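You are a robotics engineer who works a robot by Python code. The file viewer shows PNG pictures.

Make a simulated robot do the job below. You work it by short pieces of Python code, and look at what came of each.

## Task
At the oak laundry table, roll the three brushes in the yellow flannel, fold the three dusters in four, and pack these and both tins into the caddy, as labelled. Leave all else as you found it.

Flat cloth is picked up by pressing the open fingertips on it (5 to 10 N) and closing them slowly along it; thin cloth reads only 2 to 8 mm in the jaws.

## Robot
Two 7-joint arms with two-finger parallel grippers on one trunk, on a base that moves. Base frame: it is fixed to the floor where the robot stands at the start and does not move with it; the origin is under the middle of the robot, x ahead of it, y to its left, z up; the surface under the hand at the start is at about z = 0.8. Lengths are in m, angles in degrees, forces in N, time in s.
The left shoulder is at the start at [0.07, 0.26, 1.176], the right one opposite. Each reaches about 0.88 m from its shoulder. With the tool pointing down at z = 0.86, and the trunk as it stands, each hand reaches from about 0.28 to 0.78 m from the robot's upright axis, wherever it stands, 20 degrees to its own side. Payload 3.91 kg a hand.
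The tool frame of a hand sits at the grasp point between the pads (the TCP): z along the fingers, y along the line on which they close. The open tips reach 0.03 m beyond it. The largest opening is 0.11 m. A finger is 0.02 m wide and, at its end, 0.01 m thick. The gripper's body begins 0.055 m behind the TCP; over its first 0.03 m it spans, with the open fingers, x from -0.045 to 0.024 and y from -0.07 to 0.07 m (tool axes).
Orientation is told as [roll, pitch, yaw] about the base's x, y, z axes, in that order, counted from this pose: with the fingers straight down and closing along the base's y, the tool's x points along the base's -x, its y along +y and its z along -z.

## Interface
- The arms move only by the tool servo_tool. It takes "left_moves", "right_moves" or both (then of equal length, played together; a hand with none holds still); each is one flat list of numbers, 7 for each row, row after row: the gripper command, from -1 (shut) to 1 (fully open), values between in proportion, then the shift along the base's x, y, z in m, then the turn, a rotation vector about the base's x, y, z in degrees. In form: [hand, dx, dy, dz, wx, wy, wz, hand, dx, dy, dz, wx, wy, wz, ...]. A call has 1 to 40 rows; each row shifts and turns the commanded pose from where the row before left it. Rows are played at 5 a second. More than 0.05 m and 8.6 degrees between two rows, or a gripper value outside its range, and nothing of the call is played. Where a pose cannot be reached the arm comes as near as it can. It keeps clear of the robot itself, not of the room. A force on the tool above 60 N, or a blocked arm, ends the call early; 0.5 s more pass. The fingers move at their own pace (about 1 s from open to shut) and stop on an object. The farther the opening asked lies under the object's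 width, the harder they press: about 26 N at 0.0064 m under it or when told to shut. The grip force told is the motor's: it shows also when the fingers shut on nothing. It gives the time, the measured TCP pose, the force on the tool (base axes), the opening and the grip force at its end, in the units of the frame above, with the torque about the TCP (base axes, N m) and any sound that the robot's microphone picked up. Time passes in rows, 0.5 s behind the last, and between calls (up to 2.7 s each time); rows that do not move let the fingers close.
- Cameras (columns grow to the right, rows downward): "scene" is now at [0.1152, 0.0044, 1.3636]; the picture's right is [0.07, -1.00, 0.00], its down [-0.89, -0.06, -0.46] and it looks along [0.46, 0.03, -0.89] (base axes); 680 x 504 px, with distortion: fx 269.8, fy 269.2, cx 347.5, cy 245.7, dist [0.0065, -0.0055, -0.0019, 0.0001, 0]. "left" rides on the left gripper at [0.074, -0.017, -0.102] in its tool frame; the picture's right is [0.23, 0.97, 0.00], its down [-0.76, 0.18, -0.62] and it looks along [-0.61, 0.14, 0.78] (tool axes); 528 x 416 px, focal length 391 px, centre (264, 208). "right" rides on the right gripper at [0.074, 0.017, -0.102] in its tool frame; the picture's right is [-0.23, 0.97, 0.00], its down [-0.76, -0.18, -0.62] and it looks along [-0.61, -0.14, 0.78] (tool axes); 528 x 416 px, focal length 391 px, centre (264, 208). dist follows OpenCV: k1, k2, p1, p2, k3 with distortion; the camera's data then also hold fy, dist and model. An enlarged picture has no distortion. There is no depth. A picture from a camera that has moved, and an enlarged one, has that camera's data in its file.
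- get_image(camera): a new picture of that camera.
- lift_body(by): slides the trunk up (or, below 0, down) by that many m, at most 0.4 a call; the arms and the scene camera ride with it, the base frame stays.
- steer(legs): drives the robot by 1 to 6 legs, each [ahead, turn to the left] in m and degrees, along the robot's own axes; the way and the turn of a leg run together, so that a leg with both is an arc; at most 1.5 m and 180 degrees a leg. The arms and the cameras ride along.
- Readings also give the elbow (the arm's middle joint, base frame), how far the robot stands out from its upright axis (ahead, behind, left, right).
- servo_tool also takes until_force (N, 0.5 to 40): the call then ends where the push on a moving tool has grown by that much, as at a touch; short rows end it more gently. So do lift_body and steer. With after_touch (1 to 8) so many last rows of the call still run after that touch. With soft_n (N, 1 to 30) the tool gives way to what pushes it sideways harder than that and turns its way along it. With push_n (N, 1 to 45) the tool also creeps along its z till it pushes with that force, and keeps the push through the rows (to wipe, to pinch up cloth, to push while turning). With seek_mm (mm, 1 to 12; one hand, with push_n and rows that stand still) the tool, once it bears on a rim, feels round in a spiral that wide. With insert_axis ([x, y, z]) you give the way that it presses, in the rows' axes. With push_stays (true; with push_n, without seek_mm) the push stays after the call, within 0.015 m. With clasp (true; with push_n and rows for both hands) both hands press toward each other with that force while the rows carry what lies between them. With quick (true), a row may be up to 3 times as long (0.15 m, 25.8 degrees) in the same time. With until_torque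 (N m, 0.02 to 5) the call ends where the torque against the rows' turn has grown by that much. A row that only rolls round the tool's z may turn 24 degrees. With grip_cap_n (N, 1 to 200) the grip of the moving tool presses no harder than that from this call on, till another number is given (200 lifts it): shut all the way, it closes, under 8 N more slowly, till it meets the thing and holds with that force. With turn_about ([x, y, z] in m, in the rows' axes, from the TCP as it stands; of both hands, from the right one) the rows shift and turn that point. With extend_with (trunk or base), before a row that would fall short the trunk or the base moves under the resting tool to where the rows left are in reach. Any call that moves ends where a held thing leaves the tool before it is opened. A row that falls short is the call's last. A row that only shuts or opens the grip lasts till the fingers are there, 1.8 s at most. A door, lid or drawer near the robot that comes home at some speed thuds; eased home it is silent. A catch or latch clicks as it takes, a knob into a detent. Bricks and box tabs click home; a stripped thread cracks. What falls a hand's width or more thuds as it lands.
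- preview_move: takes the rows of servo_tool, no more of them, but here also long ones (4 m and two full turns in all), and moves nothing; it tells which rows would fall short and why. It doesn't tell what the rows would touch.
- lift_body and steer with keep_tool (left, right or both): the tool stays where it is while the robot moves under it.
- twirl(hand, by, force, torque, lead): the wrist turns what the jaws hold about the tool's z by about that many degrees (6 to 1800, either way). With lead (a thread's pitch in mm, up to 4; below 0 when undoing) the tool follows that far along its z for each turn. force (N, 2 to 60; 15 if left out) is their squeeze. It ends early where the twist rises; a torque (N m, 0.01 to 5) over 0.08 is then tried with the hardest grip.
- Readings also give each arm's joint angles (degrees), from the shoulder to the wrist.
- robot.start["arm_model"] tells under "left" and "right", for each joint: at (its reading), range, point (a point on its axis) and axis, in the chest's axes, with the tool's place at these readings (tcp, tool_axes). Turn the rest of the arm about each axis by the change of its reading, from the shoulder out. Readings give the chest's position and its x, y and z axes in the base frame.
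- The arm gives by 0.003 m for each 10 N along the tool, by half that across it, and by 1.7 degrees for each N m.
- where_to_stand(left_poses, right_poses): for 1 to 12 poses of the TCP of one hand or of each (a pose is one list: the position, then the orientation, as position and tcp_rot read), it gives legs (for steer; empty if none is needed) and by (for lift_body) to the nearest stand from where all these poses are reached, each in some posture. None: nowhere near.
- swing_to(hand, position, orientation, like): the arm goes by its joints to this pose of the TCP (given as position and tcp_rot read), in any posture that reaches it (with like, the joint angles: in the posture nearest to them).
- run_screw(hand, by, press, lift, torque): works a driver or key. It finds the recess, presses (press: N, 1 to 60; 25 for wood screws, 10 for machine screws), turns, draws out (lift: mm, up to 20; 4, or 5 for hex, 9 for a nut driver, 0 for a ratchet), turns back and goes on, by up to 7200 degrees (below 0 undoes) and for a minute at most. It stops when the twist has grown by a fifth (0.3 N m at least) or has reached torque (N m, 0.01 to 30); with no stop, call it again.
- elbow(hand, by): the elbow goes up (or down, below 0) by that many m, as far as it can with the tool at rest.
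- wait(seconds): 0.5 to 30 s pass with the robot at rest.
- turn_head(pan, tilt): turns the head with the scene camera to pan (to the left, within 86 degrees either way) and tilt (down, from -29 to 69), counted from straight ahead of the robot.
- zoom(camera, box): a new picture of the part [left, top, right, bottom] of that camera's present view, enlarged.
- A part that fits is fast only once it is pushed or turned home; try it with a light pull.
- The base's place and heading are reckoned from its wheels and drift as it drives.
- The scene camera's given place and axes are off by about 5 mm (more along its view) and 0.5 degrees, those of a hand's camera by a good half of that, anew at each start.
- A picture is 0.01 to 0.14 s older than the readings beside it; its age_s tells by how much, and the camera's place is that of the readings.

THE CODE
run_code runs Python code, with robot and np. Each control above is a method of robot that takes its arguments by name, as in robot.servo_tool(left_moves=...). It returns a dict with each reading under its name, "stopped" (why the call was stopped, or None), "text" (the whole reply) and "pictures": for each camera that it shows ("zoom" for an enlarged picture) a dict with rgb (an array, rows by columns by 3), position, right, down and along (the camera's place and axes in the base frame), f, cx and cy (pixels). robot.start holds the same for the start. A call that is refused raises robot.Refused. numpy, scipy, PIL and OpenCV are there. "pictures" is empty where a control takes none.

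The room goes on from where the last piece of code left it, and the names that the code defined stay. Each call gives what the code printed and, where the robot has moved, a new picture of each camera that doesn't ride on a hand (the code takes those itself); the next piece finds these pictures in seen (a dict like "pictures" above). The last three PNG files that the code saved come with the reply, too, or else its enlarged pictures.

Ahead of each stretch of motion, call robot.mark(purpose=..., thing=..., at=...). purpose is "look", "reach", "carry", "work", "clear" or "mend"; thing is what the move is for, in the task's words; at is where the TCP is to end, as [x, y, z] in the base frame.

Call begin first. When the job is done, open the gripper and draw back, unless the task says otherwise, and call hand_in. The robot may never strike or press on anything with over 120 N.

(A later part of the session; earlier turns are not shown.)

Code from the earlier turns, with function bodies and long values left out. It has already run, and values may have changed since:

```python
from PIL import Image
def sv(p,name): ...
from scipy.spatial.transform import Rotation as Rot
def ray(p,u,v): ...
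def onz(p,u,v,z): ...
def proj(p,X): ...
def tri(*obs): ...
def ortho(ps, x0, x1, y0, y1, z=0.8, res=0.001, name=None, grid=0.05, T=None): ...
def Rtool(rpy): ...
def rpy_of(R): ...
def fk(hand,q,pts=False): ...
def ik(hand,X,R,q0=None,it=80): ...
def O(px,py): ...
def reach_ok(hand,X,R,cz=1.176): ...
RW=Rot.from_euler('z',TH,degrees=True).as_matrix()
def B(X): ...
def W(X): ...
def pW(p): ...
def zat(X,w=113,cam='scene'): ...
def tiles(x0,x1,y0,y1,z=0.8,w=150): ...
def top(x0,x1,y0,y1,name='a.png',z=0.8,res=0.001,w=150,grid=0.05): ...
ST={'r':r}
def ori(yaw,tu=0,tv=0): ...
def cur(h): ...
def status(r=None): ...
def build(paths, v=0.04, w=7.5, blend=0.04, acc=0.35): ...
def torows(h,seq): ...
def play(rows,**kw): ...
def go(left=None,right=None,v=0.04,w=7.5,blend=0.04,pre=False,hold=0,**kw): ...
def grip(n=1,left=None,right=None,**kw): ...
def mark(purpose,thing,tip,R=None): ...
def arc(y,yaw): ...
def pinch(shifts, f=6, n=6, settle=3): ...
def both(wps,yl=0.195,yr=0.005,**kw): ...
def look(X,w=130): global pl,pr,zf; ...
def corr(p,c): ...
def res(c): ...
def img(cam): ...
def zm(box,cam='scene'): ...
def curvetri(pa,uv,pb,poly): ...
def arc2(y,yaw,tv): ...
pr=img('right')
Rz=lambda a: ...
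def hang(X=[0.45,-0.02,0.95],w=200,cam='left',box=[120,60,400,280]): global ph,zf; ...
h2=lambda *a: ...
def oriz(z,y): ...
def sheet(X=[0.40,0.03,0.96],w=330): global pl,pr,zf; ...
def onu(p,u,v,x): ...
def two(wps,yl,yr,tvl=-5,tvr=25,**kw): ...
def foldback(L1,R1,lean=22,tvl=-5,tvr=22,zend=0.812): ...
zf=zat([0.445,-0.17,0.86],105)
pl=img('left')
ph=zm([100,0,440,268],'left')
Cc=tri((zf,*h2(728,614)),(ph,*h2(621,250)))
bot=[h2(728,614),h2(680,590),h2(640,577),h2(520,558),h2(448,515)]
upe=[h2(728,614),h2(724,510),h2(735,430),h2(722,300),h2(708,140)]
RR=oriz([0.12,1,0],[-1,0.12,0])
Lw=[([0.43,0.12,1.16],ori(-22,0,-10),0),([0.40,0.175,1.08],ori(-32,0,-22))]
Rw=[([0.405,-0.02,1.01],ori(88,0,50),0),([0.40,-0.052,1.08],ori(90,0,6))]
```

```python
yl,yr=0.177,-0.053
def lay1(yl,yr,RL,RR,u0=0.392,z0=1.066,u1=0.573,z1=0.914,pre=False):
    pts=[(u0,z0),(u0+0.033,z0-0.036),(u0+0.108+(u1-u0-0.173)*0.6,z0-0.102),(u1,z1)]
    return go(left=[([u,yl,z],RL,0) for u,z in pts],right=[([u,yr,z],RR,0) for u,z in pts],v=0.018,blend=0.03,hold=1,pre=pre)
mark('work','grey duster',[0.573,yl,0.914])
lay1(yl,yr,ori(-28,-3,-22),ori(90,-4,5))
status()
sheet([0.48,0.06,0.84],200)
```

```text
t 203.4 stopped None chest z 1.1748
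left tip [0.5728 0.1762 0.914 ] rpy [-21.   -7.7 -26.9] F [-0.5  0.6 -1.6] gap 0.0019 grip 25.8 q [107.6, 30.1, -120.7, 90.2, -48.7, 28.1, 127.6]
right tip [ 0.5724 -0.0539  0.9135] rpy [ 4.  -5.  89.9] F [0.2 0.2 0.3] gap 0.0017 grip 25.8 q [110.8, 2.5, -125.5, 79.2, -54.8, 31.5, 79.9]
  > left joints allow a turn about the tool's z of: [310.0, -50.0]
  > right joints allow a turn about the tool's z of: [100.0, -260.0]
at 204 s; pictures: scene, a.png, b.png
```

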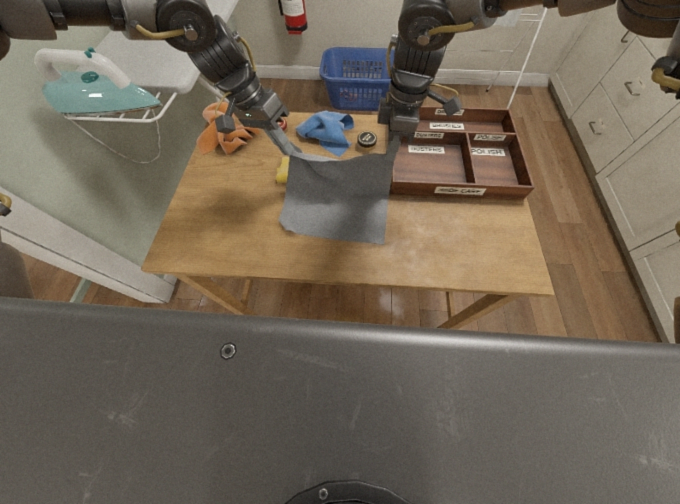

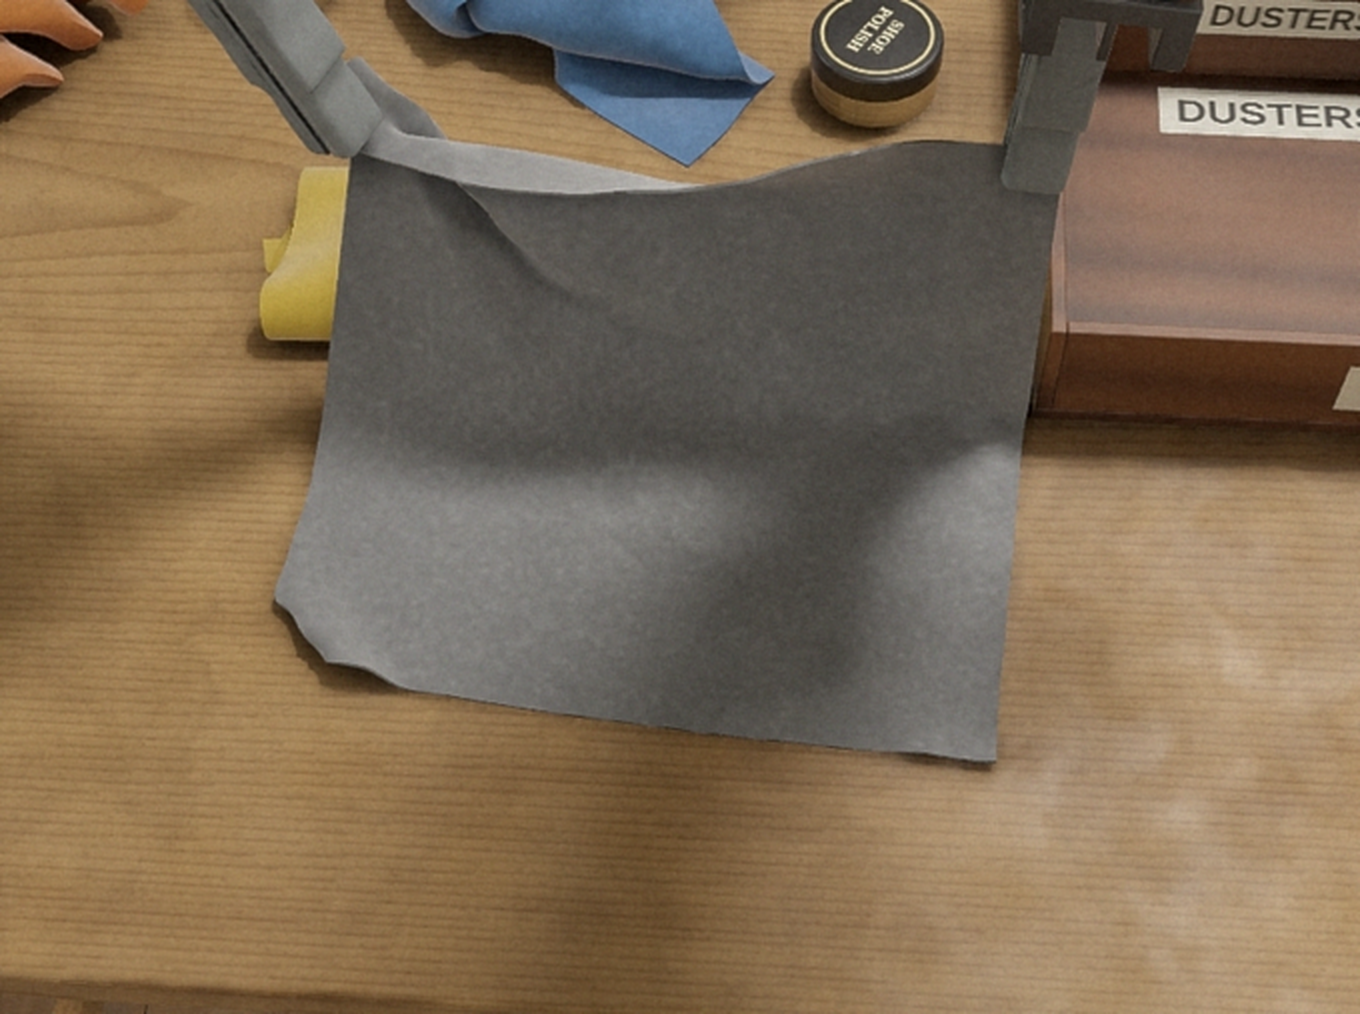

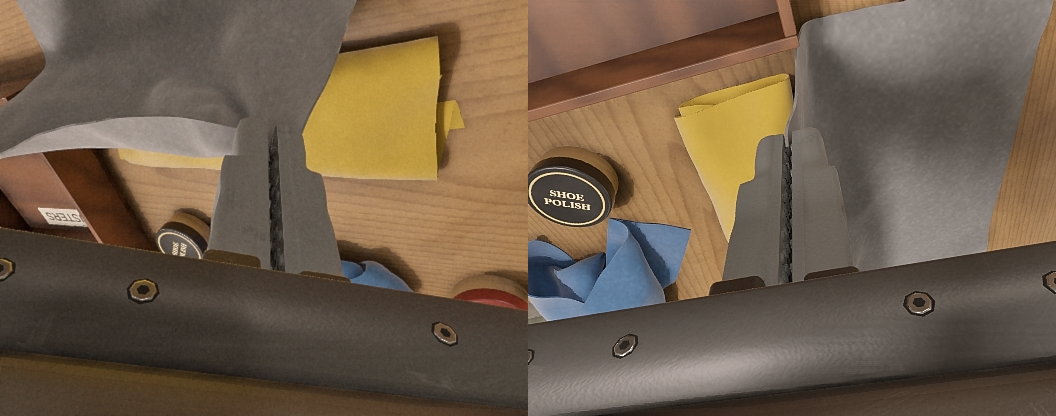

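```python
NR=onz(zf,*h2(995,762),0.803);M=onz(zf,*h2(405,688),0.802);S1=onz(zf,*h2(275,598),0.804);S2=onz(zf,*h2(312,480),0.802)
e=(M-NR);e[2]=0;e/=np.linalg.norm(e);NL=NR+e*0.259;n=np.array([e[1],-e[0],0]);print(NR,NL,S1,S2,e,n)
TL=NL+n*0.007-e*0.019;TR=NR+n*0.015+e*0.007
def foldback(TL,TR,RLend,RRend,zl=0.813,zr=0.811,zs=(0.908,0.878,0.838)):
    out=[]
    for h,T,Re,zend in(('left',TL,RLend,zl),('right',TR,RRend,zr)):
        X,Rc=cur(h);w=[];dR=Rot.from_matrix(Re@Rc.T).as_rotvec()
        for f,z,l in((0.3,zs[0],0.2),(0.66,zs[1],0.55),(0.92,zs[2],0.85),(1,zend,1)):
            P=X+(np.array([T[0],T[1],0])-X)*f;P[2]=z
            w.append((P,Rot.from_rotvec(dR*l).as_matrix()@Rc,0))
        out.append(w)
    return out
Lw,Rw=foldback(TL,TR,ori(-22,5,-32),ori(87,25,5))
print(TL,TR)
go(left=Lw,right=Rw,pre=True)
```

```text
[ 0.4076 -0.0539  0.803 ] [0.4277 0.2044 0.803 ] [0.4565 0.2051 0.804 ] [0.5105 0.2019 0.802 ] [0.0776 0.997  0.    ] [ 0.997  -0.0776  0.    ]
[0.4332 0.1849 0.803 ] [ 0.4231 -0.0481  0.803 ]
7 rows: every row is in reach
at 204 s; pictures: scene
```

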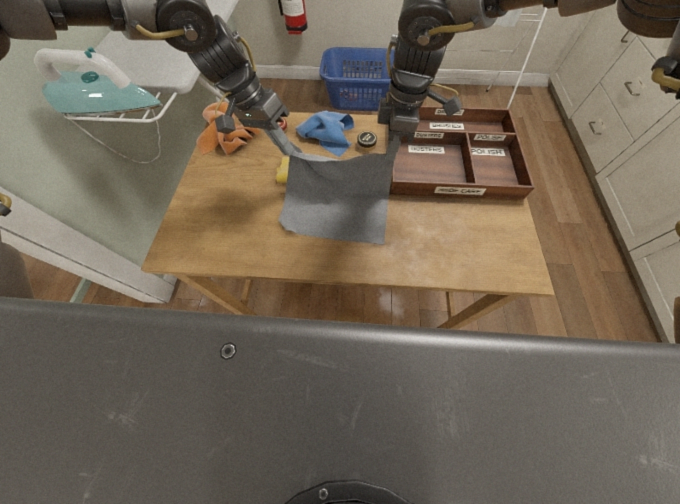

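```python
mark('work','grey duster',[TL[0],TL[1],0.813])
go(left=Lw,right=Rw,v=0.018,blend=0.03,hold=1)
status()
sheet([0.47,0.07,0.81],190)
```

```text
t 206.8 stopped None chest z 1.1743
left tip [0.4335 0.1851 0.8131] rpy [-28.6 -15.6 -17.8] F [-0.8  0.8 -2. ] gap 0.0019 grip 26.0 q [92.9, 50.1, -121.5, 121.8, -32.3, -4.1, 131.2]
right tip [ 0.4232 -0.0475  0.8114] rpy [-24.6  -5.9  88.3] F [0.3 0.2 1.1] gap 0.0017 grip 25.2 q [102.7, -7.3, -128.2, 127.0, -62.4, -34.2, 133.8]
  > left joints allow a turn about the tool's z of: [300.0, -40.0]
  > right joints allow a turn about the tool's z of: [40.0, -310.0]
at 207 s; pictures: scene, a.png, b.png
```

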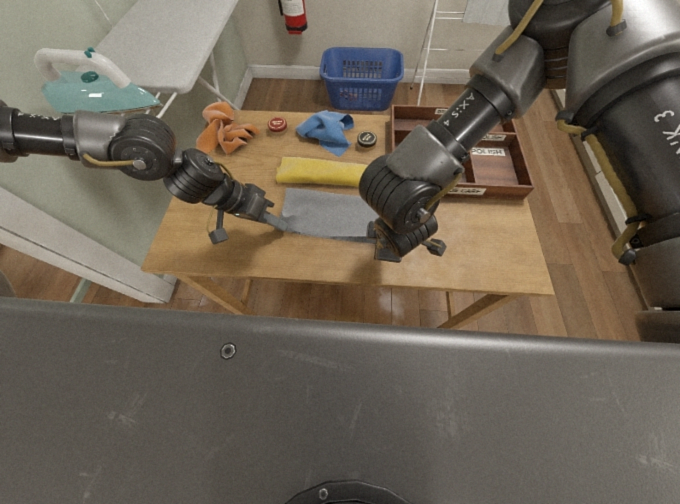

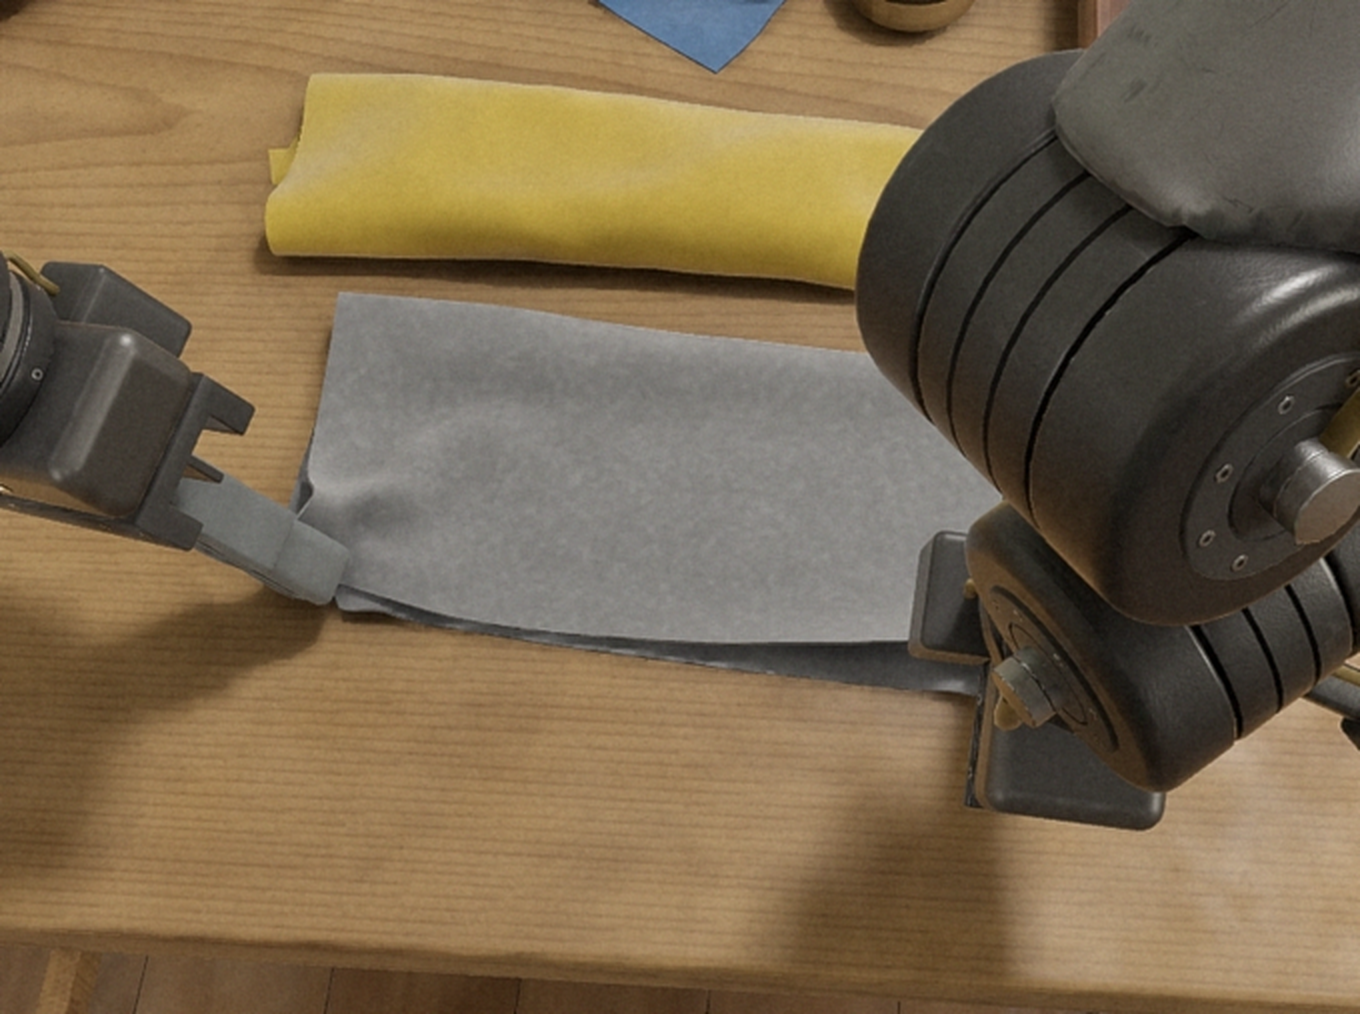

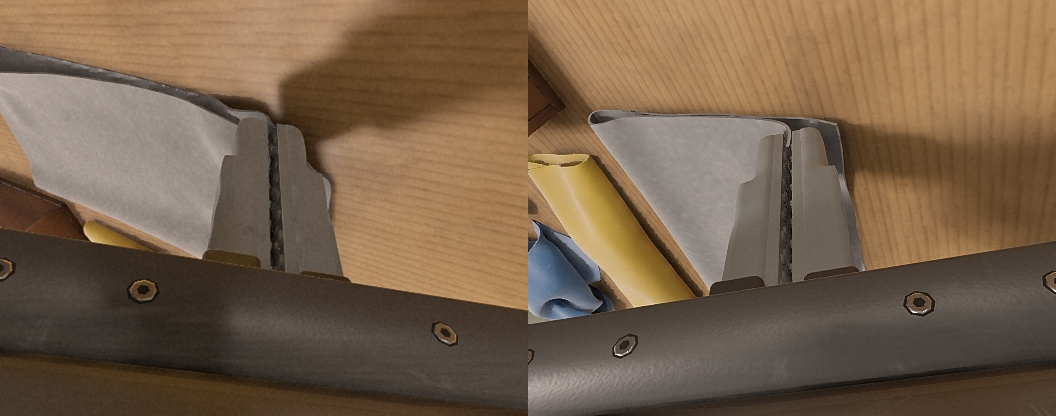

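```python
def pair(c,ang,sep,tilt=13,near='left',lean=0,extra=0):
    # c centre, ang: heading of the strip body from the grips (deg); returns {hand:(tip,R)}
    b=np.array([np.cos(np.radians(ang)),np.sin(np.radians(ang)),0]);l=np.array([-b[1],b[0],0])
    out={}
    for h,s in(('left',1),('right',-1)):
        z=np.array([0,0,-1.]);t=np.radians(-s*tilt+extra)
        z=z*np.cos(t)+l*np.sin(t);z=z*np.cos(np.radians(lean))+b*np.sin(np.radians(lean))
        out[h]=(np.array(c,float)+s*l*sep/2,oriz(z,-b))
    return out
def pw(poses,g=None):
    return dict(left=[(p['left'][0],p['left'][1],g) for p in poses],right=[(p['right'][0],p['right'][1],g) for p in poses])
P0=pair([0.474,-0.04,0.81],86,0.10)
print(rpy_of(P0['left'][1]),rpy_of(P0['right'][1]),P0['left'][0],P0['right'][0])
Lr=[([0.425,0.21,0.83],ori(-28,0,-20),0.02),([0.42,0.19,0.89],ori(-70,0,-5),0.03),([0.42,0.08,0.89],ori(-130,8,0),0.034),(P0['left'][0]+[0,0,0.04],P0['left'][1],0.034)]
Rr=[([0.395,-0.05,0.83],ori(87,10,3),0.02),([0.42,-0.09,0.89],ori(105,0,0),0.03),([0.51,-0.08,0.89],ori(145,-8,0),0.034),(P0['right'][0]+[0,0,0.04],P0['right'][1],0.034)]
chain=[P0,pair([0.474,-0.03,0.93],80,0.1),pair([0.45,-0.10,1.05],45,0.1,extra=-5),pair([0.375,-0.235,1.05],0,0.1,extra=-17),pair([0.47,-0.235,0.96],0,0.1,extra=-17),pair([0.545,-0.235,0.915],0,0.1,extra=-17),pair([0.46,-0.235,0.88],0,0.1,extra=-17),pair([0.41,-0.235,0.812],0,0.1,extra=-17)]
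k=pw(chain,0)
go(left=Lr+k['left'],right=Rr+k['right'],pre=True)
```

```text
[  0.  13. 176.] [  0. -13. 176.] [ 0.4241 -0.0365  0.81  ] [ 0.5239 -0.0435  0.81  ]
47 rows: every row is in reach
at 207 s; pictures: scene
```

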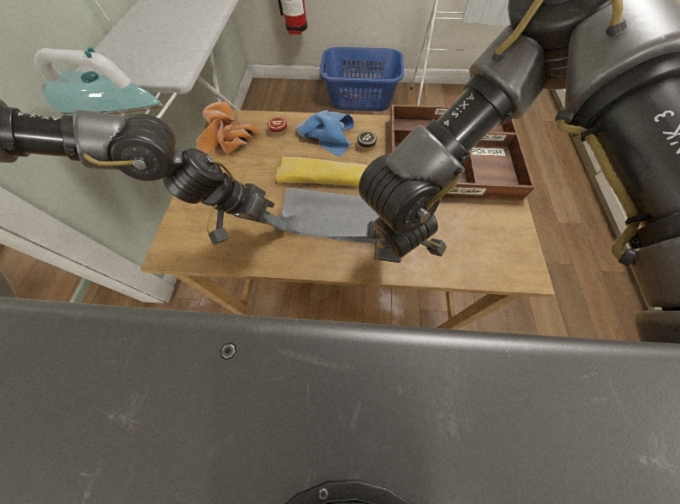

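```python
mark('clear','grey duster',[0.43,0.21,0.83])
XL,RL=cur('left');XR,RR=cur('right')
go(left=[(XL+[0,0.007,0.001],ori(-22,4,-26),0.018)],right=[(XR+[-0.008,0,0.001],ori(87,18,4),0.018)],v=0.004,w=4,hold=1)
P0=pair([0.474,-0.036,0.81],86,0.10,tilt=12)
Lr=[([0.432,0.222,0.814],ori(-24,2,-20),0.018,0.012),([0.43,0.225,0.85],ori(-35,0,-12),0.02),([0.42,0.19,0.89],ori(-70,0,-5),0.03),([0.42,0.08,0.89],ori(-130,8,0),0.034),(P0['left'][0]+[0,0,0.025],P0['left'][1],0.034)]
Rr=[([0.39,-0.046,0.812],ori(87,10,3),0.018,0.012),([0.387,-0.05,0.85],ori(92,6,0),0.02),([0.42,-0.09,0.89],ori(110,0,0),0.03),([0.51,-0.08,0.89],ori(148,-8,0),0.034),(P0['right'][0]+[0,0,0.025],P0['right'][1],0.034)]
mark('reach','grey duster',P0['right'][0],P0['right'][1])
go(left=Lr,right=Rr,v=0.035,blend=0.025)
status()
sheet([0.47,0.06,0.81],190)
```

```text
t 213.4 stopped None chest z 1.1755
left tip [ 0.4236 -0.0335  0.8351] rpy [ -0.2  12.  175.9] F [0.1 0.  0. ] gap 0.034 grip 0.0 q [106.3, -13.0, -120.0, 108.8, -58.5, -5.8, 24.7]
right tip [ 0.5237 -0.0397  0.8357] rpy [ -0.1 -12.  176.1] F [-0.4 -0.4  0.3] gap 0.0338 grip 0.1 q [103.0, -3.1, -128.8, 77.2, -54.2, 32.8, -3.5]
  > left joints allow a turn about the tool's z of: [160.0, -150.0]
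  > right joints allow a turn about the tool's z of: [190.0, -180.0]
at 213 s; pictures: scene, a.png, b.png
```

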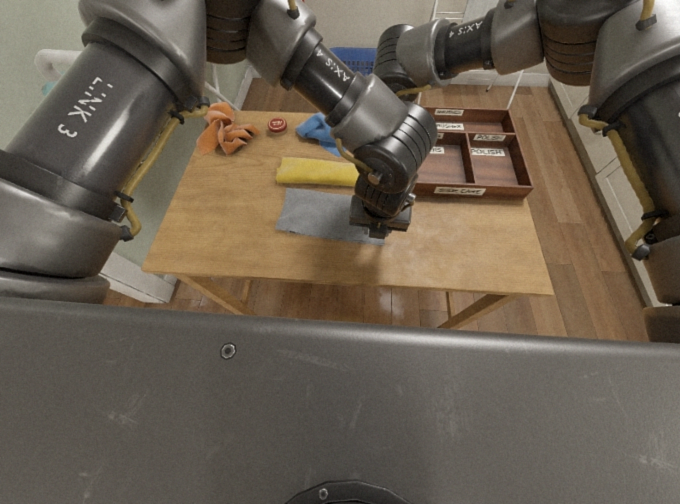

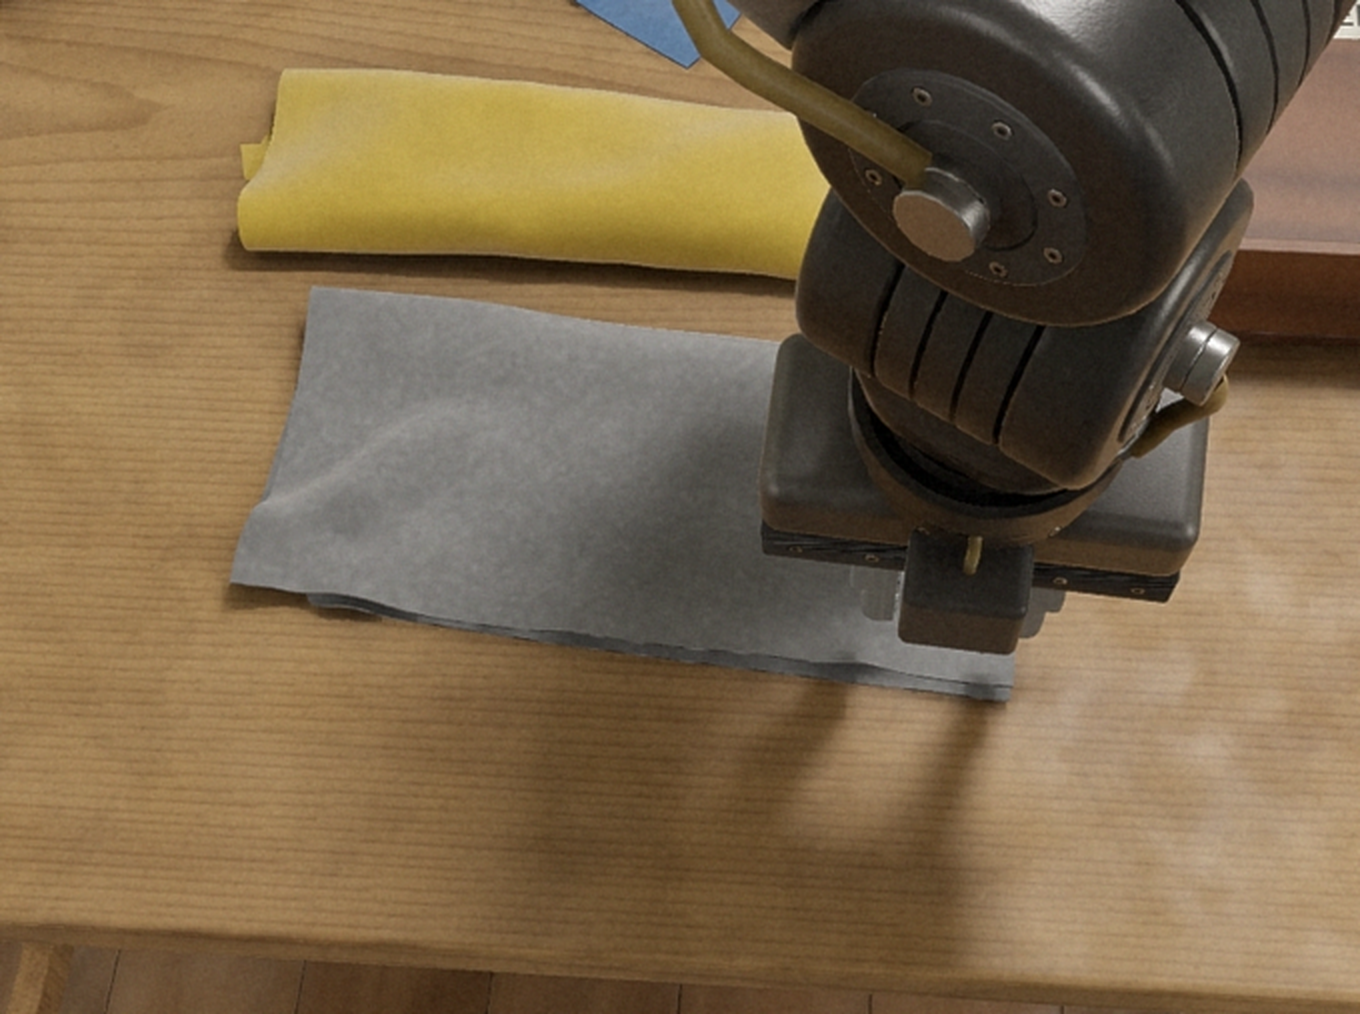

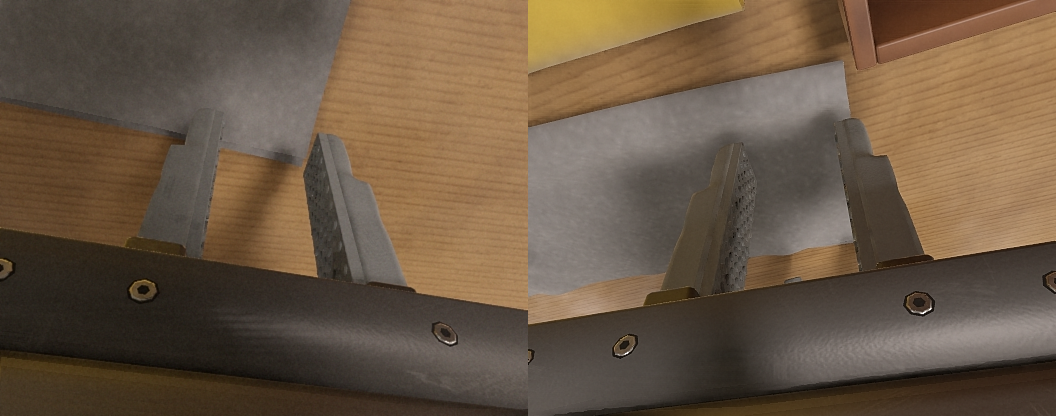

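```python
print('near corner',onz(pl,301,166,0.803),onz(pl,303,160,0.804),'edge',onz(pl,325,80,0.804),onz(pl,350,0,0.804))
print('far corner',onz(pr,315,61,0.806),onz(pr,321,115,0.805))
ortho(pl,0.38,0.56,-0.1,0.04,z=0.804,res=0.0003,name='a.png',grid=0.02);ortho(pr,0.38,0.58,-0.1,0.04,z=0.805,res=0.0003,name='b.png',grid=0.02);
```

```text
near corner [ 0.408  -0.0574  0.803 ] [ 0.4114 -0.0575  0.804 ] edge [ 0.4489 -0.0598  0.804 ] [ 0.4805 -0.0629  0.804 ]
far corner [ 0.5342 -0.0659  0.806 ] [ 0.5065 -0.0635  0.805 ]
at 213 s; pictures: a.png, b.png
```

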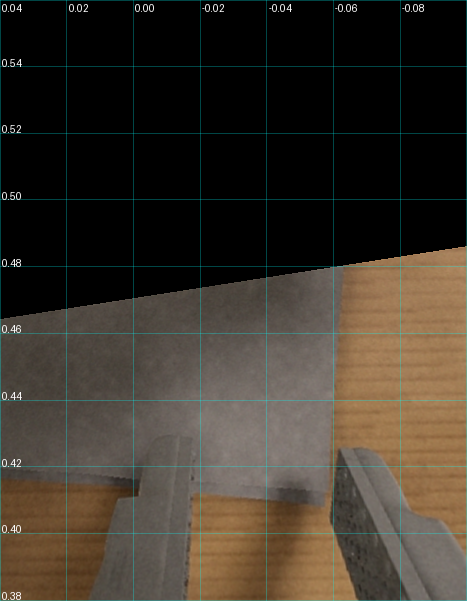

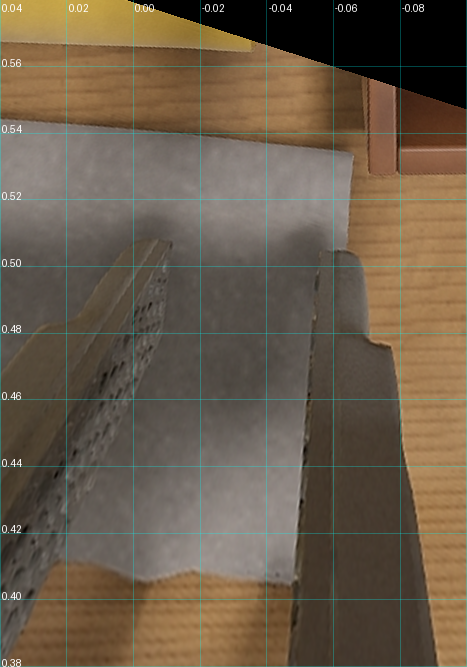

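```python
P0=pair([0.474,-0.0405,0.807],86,0.094,tilt=13);print(P0['left'][0],P0['right'][0])
go(**pw([P0],0.034),v=0.015)
mark('work','grey duster',P0['right'][0],P0['right'][1])
b=np.array([np.cos(np.radians(86)),np.sin(np.radians(86)),0])
pinch({'left':b*0.010,'right':b*0.010},n=6,settle=3)
status()
sheet([0.47,0.06,0.81],190)
```

```text
[ 0.4271 -0.0372  0.807 ] [ 0.5209 -0.0438  0.807 ]
t 217.0 stopped None chest z 1.1749
left tip [ 0.4292 -0.028   0.8046] rpy [  0.3  13.3 175.9] F [ 0.2 -2.2  7.6] gap 0.0019 grip 26.3 q [99.1, -10.9, -119.0, 106.9, -62.7, -12.4, 21.7]
right tip [ 0.5201 -0.0342  0.8041] rpy [  0.4 -12.8 175.8] F [-1.6 -2.   6.1] gap 0.0047 grip 2.2 q [98.0, -4.4, -127.6, 72.8, -56.9, 31.0, -6.1]
  > left joints allow a turn about the tool's z of: [190.0, -150.0]
  > right joints allow a turn about the tool's z of: [190.0, -180.0]
at 217 s; pictures: scene, a.png, b.png
```

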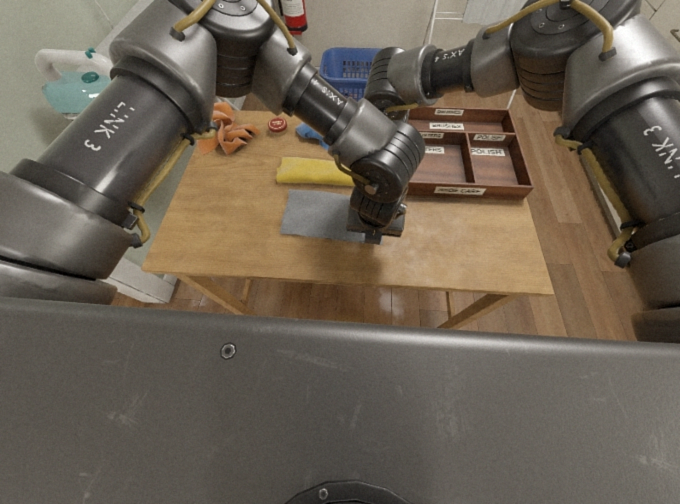

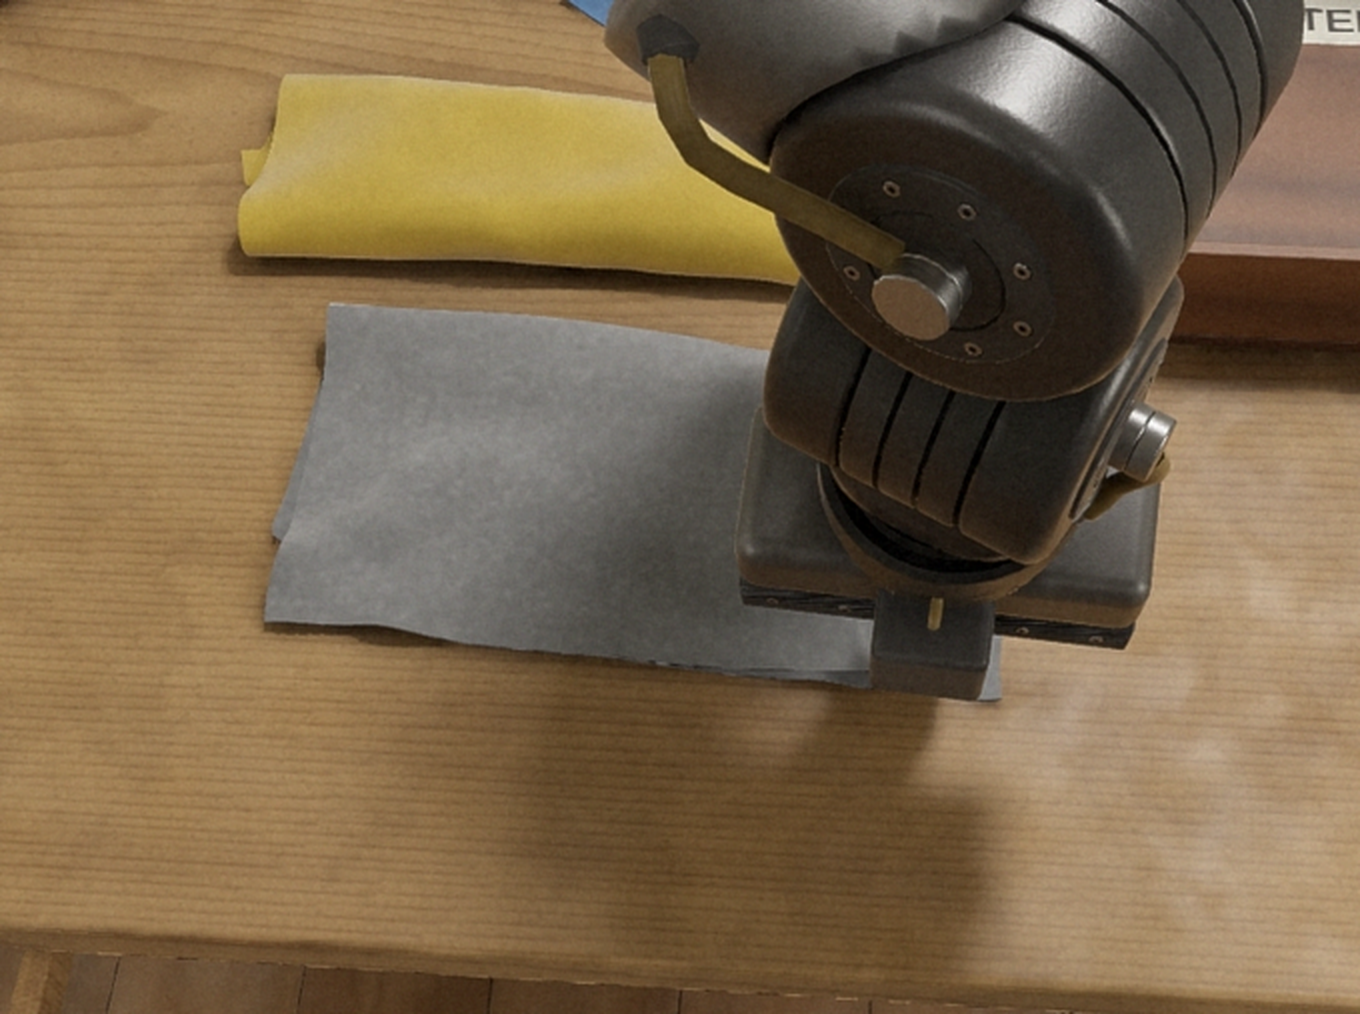

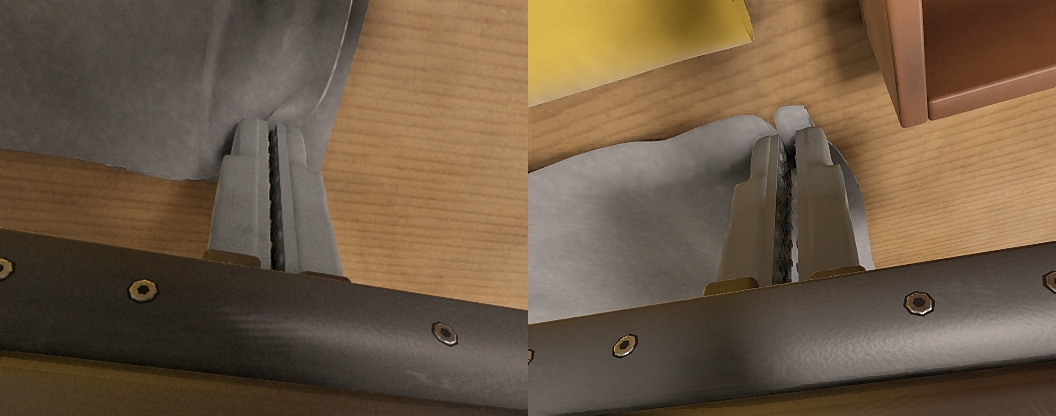

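```python
zl=zm([150,0,420,213],'left');zr=zm([130,50,400,263],'right')
Image.fromarray(zl['rgb']).resize((1056,832),Image.LANCZOS).save('a.png');Image.fromarray(zr['rgb']).resize((1056,832),Image.LANCZOS).save('b.png')
print(robot.get_image(camera='left').keys())
```

```text
dict_keys(['stopped', 'text', 'taken', 'pictures'])
at 217 s; pictures: a.png, b.png
```

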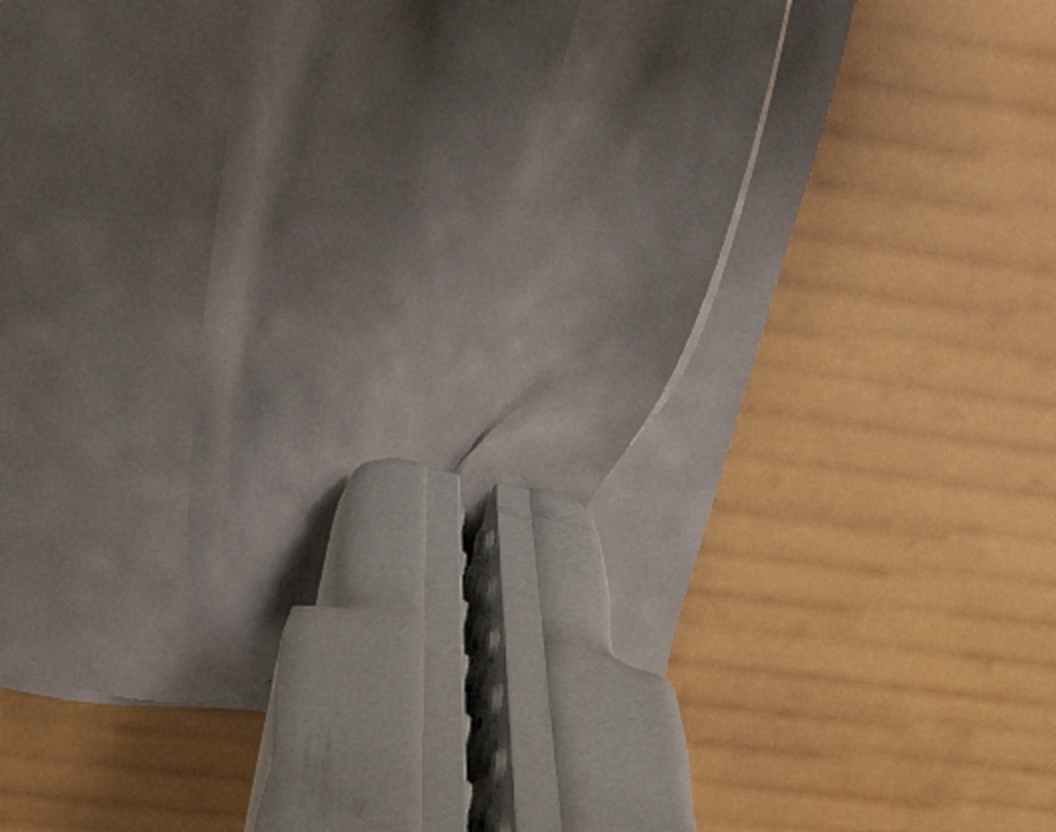

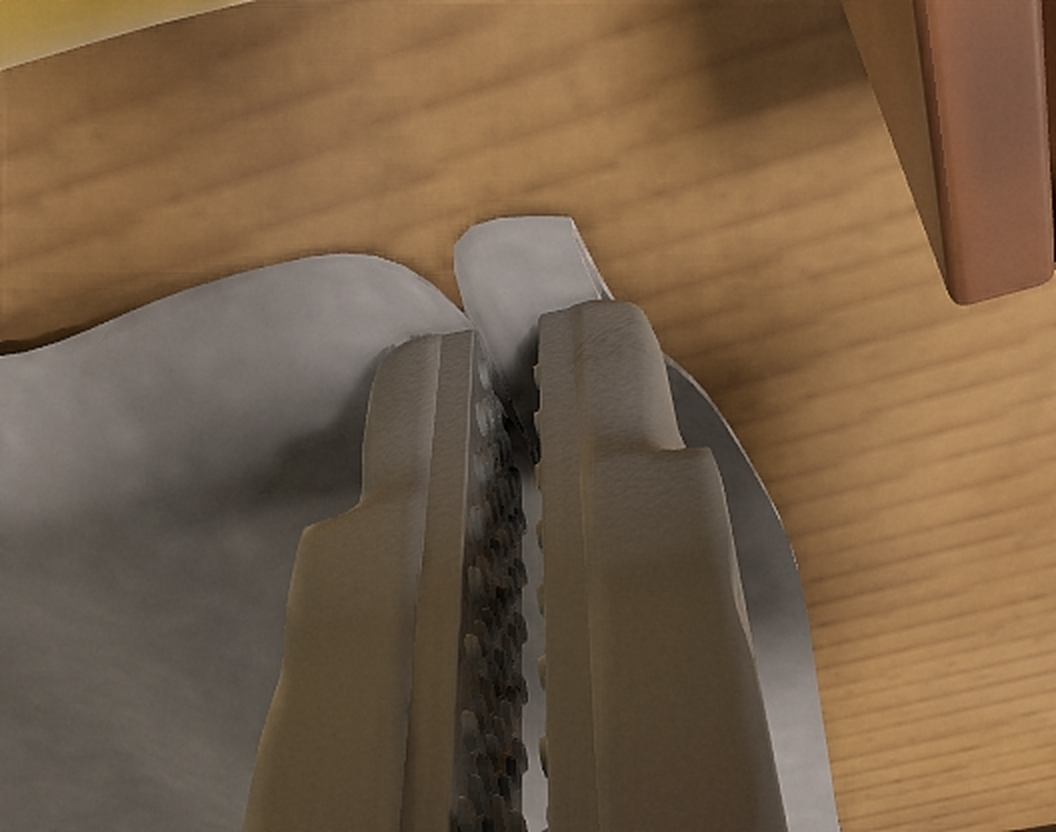

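```python
mark('mend','grey duster',cur('left')[0])
d=RW@(-b*0.010/4)
rows=np.array([[g/0.055-1,*d,0,0,0] for g in(0.009,0.017,0.025,0.033)])
play({'left':rows},push_n=4)
status()
sheet([0.47,0.06,0.81],190)
```

```text
t 218.5 stopped None chest z 1.1749
left tip [ 0.4283 -0.0361  0.8046] rpy [ -0.2  13.3 175.8] F [0.7 1.6 5.2] gap 0.0333 grip 0.1 q [99.0, -12.5, -118.7, 105.3, -63.3, -11.4, 21.8]
right tip [ 0.5203 -0.0333  0.8043] rpy [  0.4 -13.2 175.8] F [-0.9 -0.8  6.3] gap 0.0019 grip 25.6 q [97.9, -4.6, -127.7, 72.2, -57.0, 31.7, -6.4]
  > left joints allow a turn about the tool's z of: [170.0, -150.0]
at 219 s; pictures: scene, a.png, b.png
```

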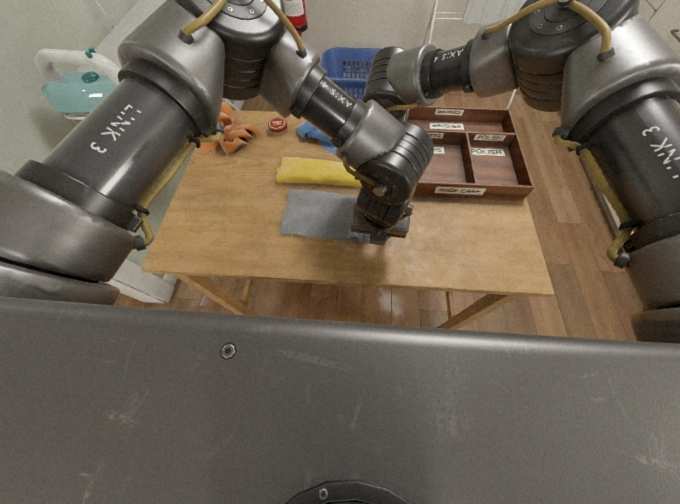

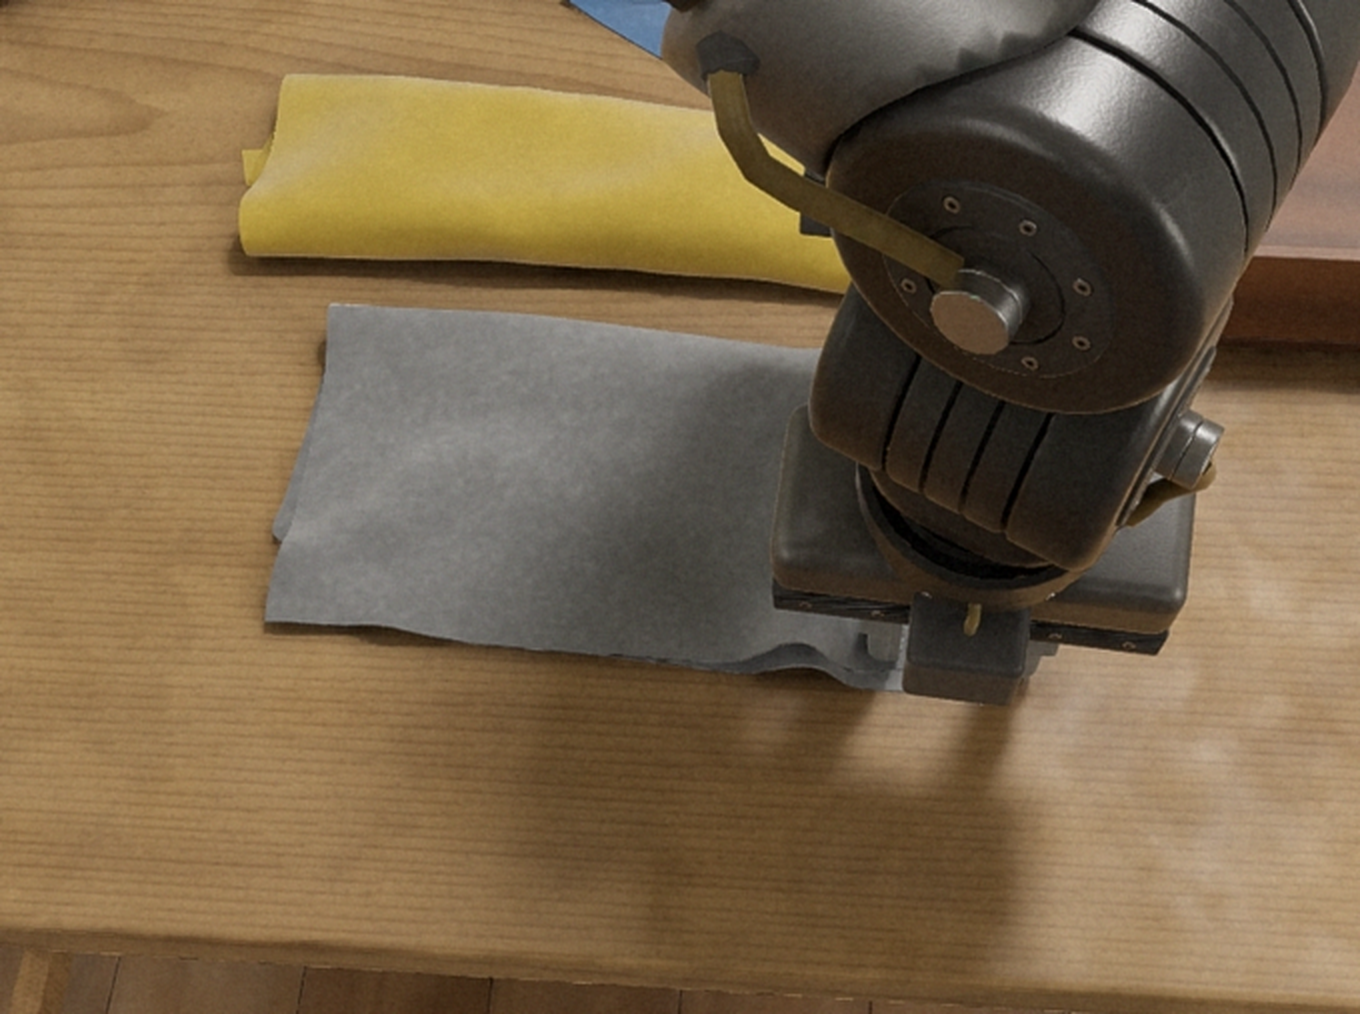

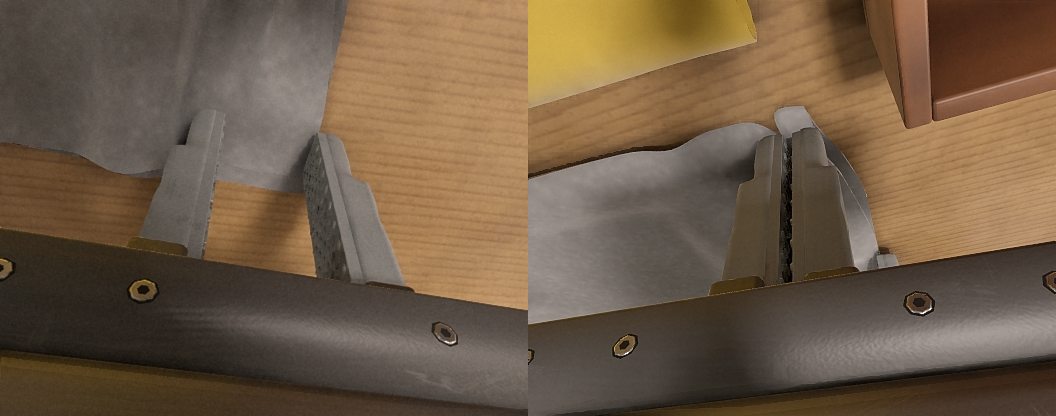

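```python
Lw=[([0.418,-0.03,0.86],ori(-184,15,0),0.04),([0.41,0.06,0.92],ori(-150,10,-10),0.05),([0.44,0.16,0.96],ori(-105,0,-35),0.06),([0.45,0.17,0.96],ori(-90,0,-52),0.06)]
Rw=[([0.521,-0.033,0.812],ori(176,-12,0),0),([0.52,-0.03,0.87],ori(170,-8,0),0),([0.48,-0.03,1.0],ori(125,0,0),0),([0.46,-0.03,1.07],ori(88,0,0),0)]
go(left=Lw,right=Rw,pre=True)
mark('work','grey duster',[0.46,-0.03,1.07])
go(left=Lw,right=Rw,v=0.025,w=7,blend=0.04,hold=2)
status()
```

```text
20 rows: every row is in reach
t 223.8 stopped None chest z 1.1744
left tip [0.4504 0.1699 0.9585] rpy [ -0.2 -52.2 -89.8] F [-0.8  1.3 -3.3] gap 0.0593 grip 0.1 q [93.7, 60.4, -101.9, 120.0, -34.6, 22.2, 67.7]
right tip [ 0.46   -0.0305  1.0674] rpy [-0.2  0.2 88. ] F [-0.1 -0.3  0. ] gap 0.0017 grip 26.7 q [128.9, 4.5, -107.6, 101.8, -67.9, 34.9, 100.3]
  > left joints allow a turn about the tool's z of: [240.0, -100.0]
  > right joints allow a turn about the tool's z of: [70.0, -290.0]
at 224 s; pictures: scene
```

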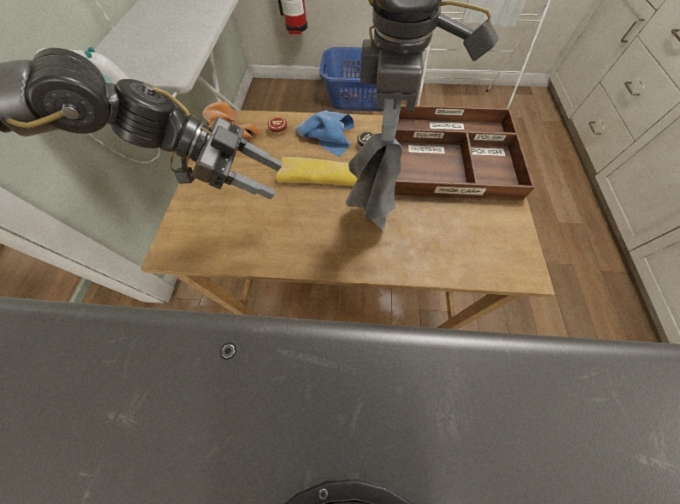

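```python
hang(X=[0.45,0.0,0.95],w=200,box=[80,0,460,300])
```

```text
at 227 s; pictures: a.png, b.png
```

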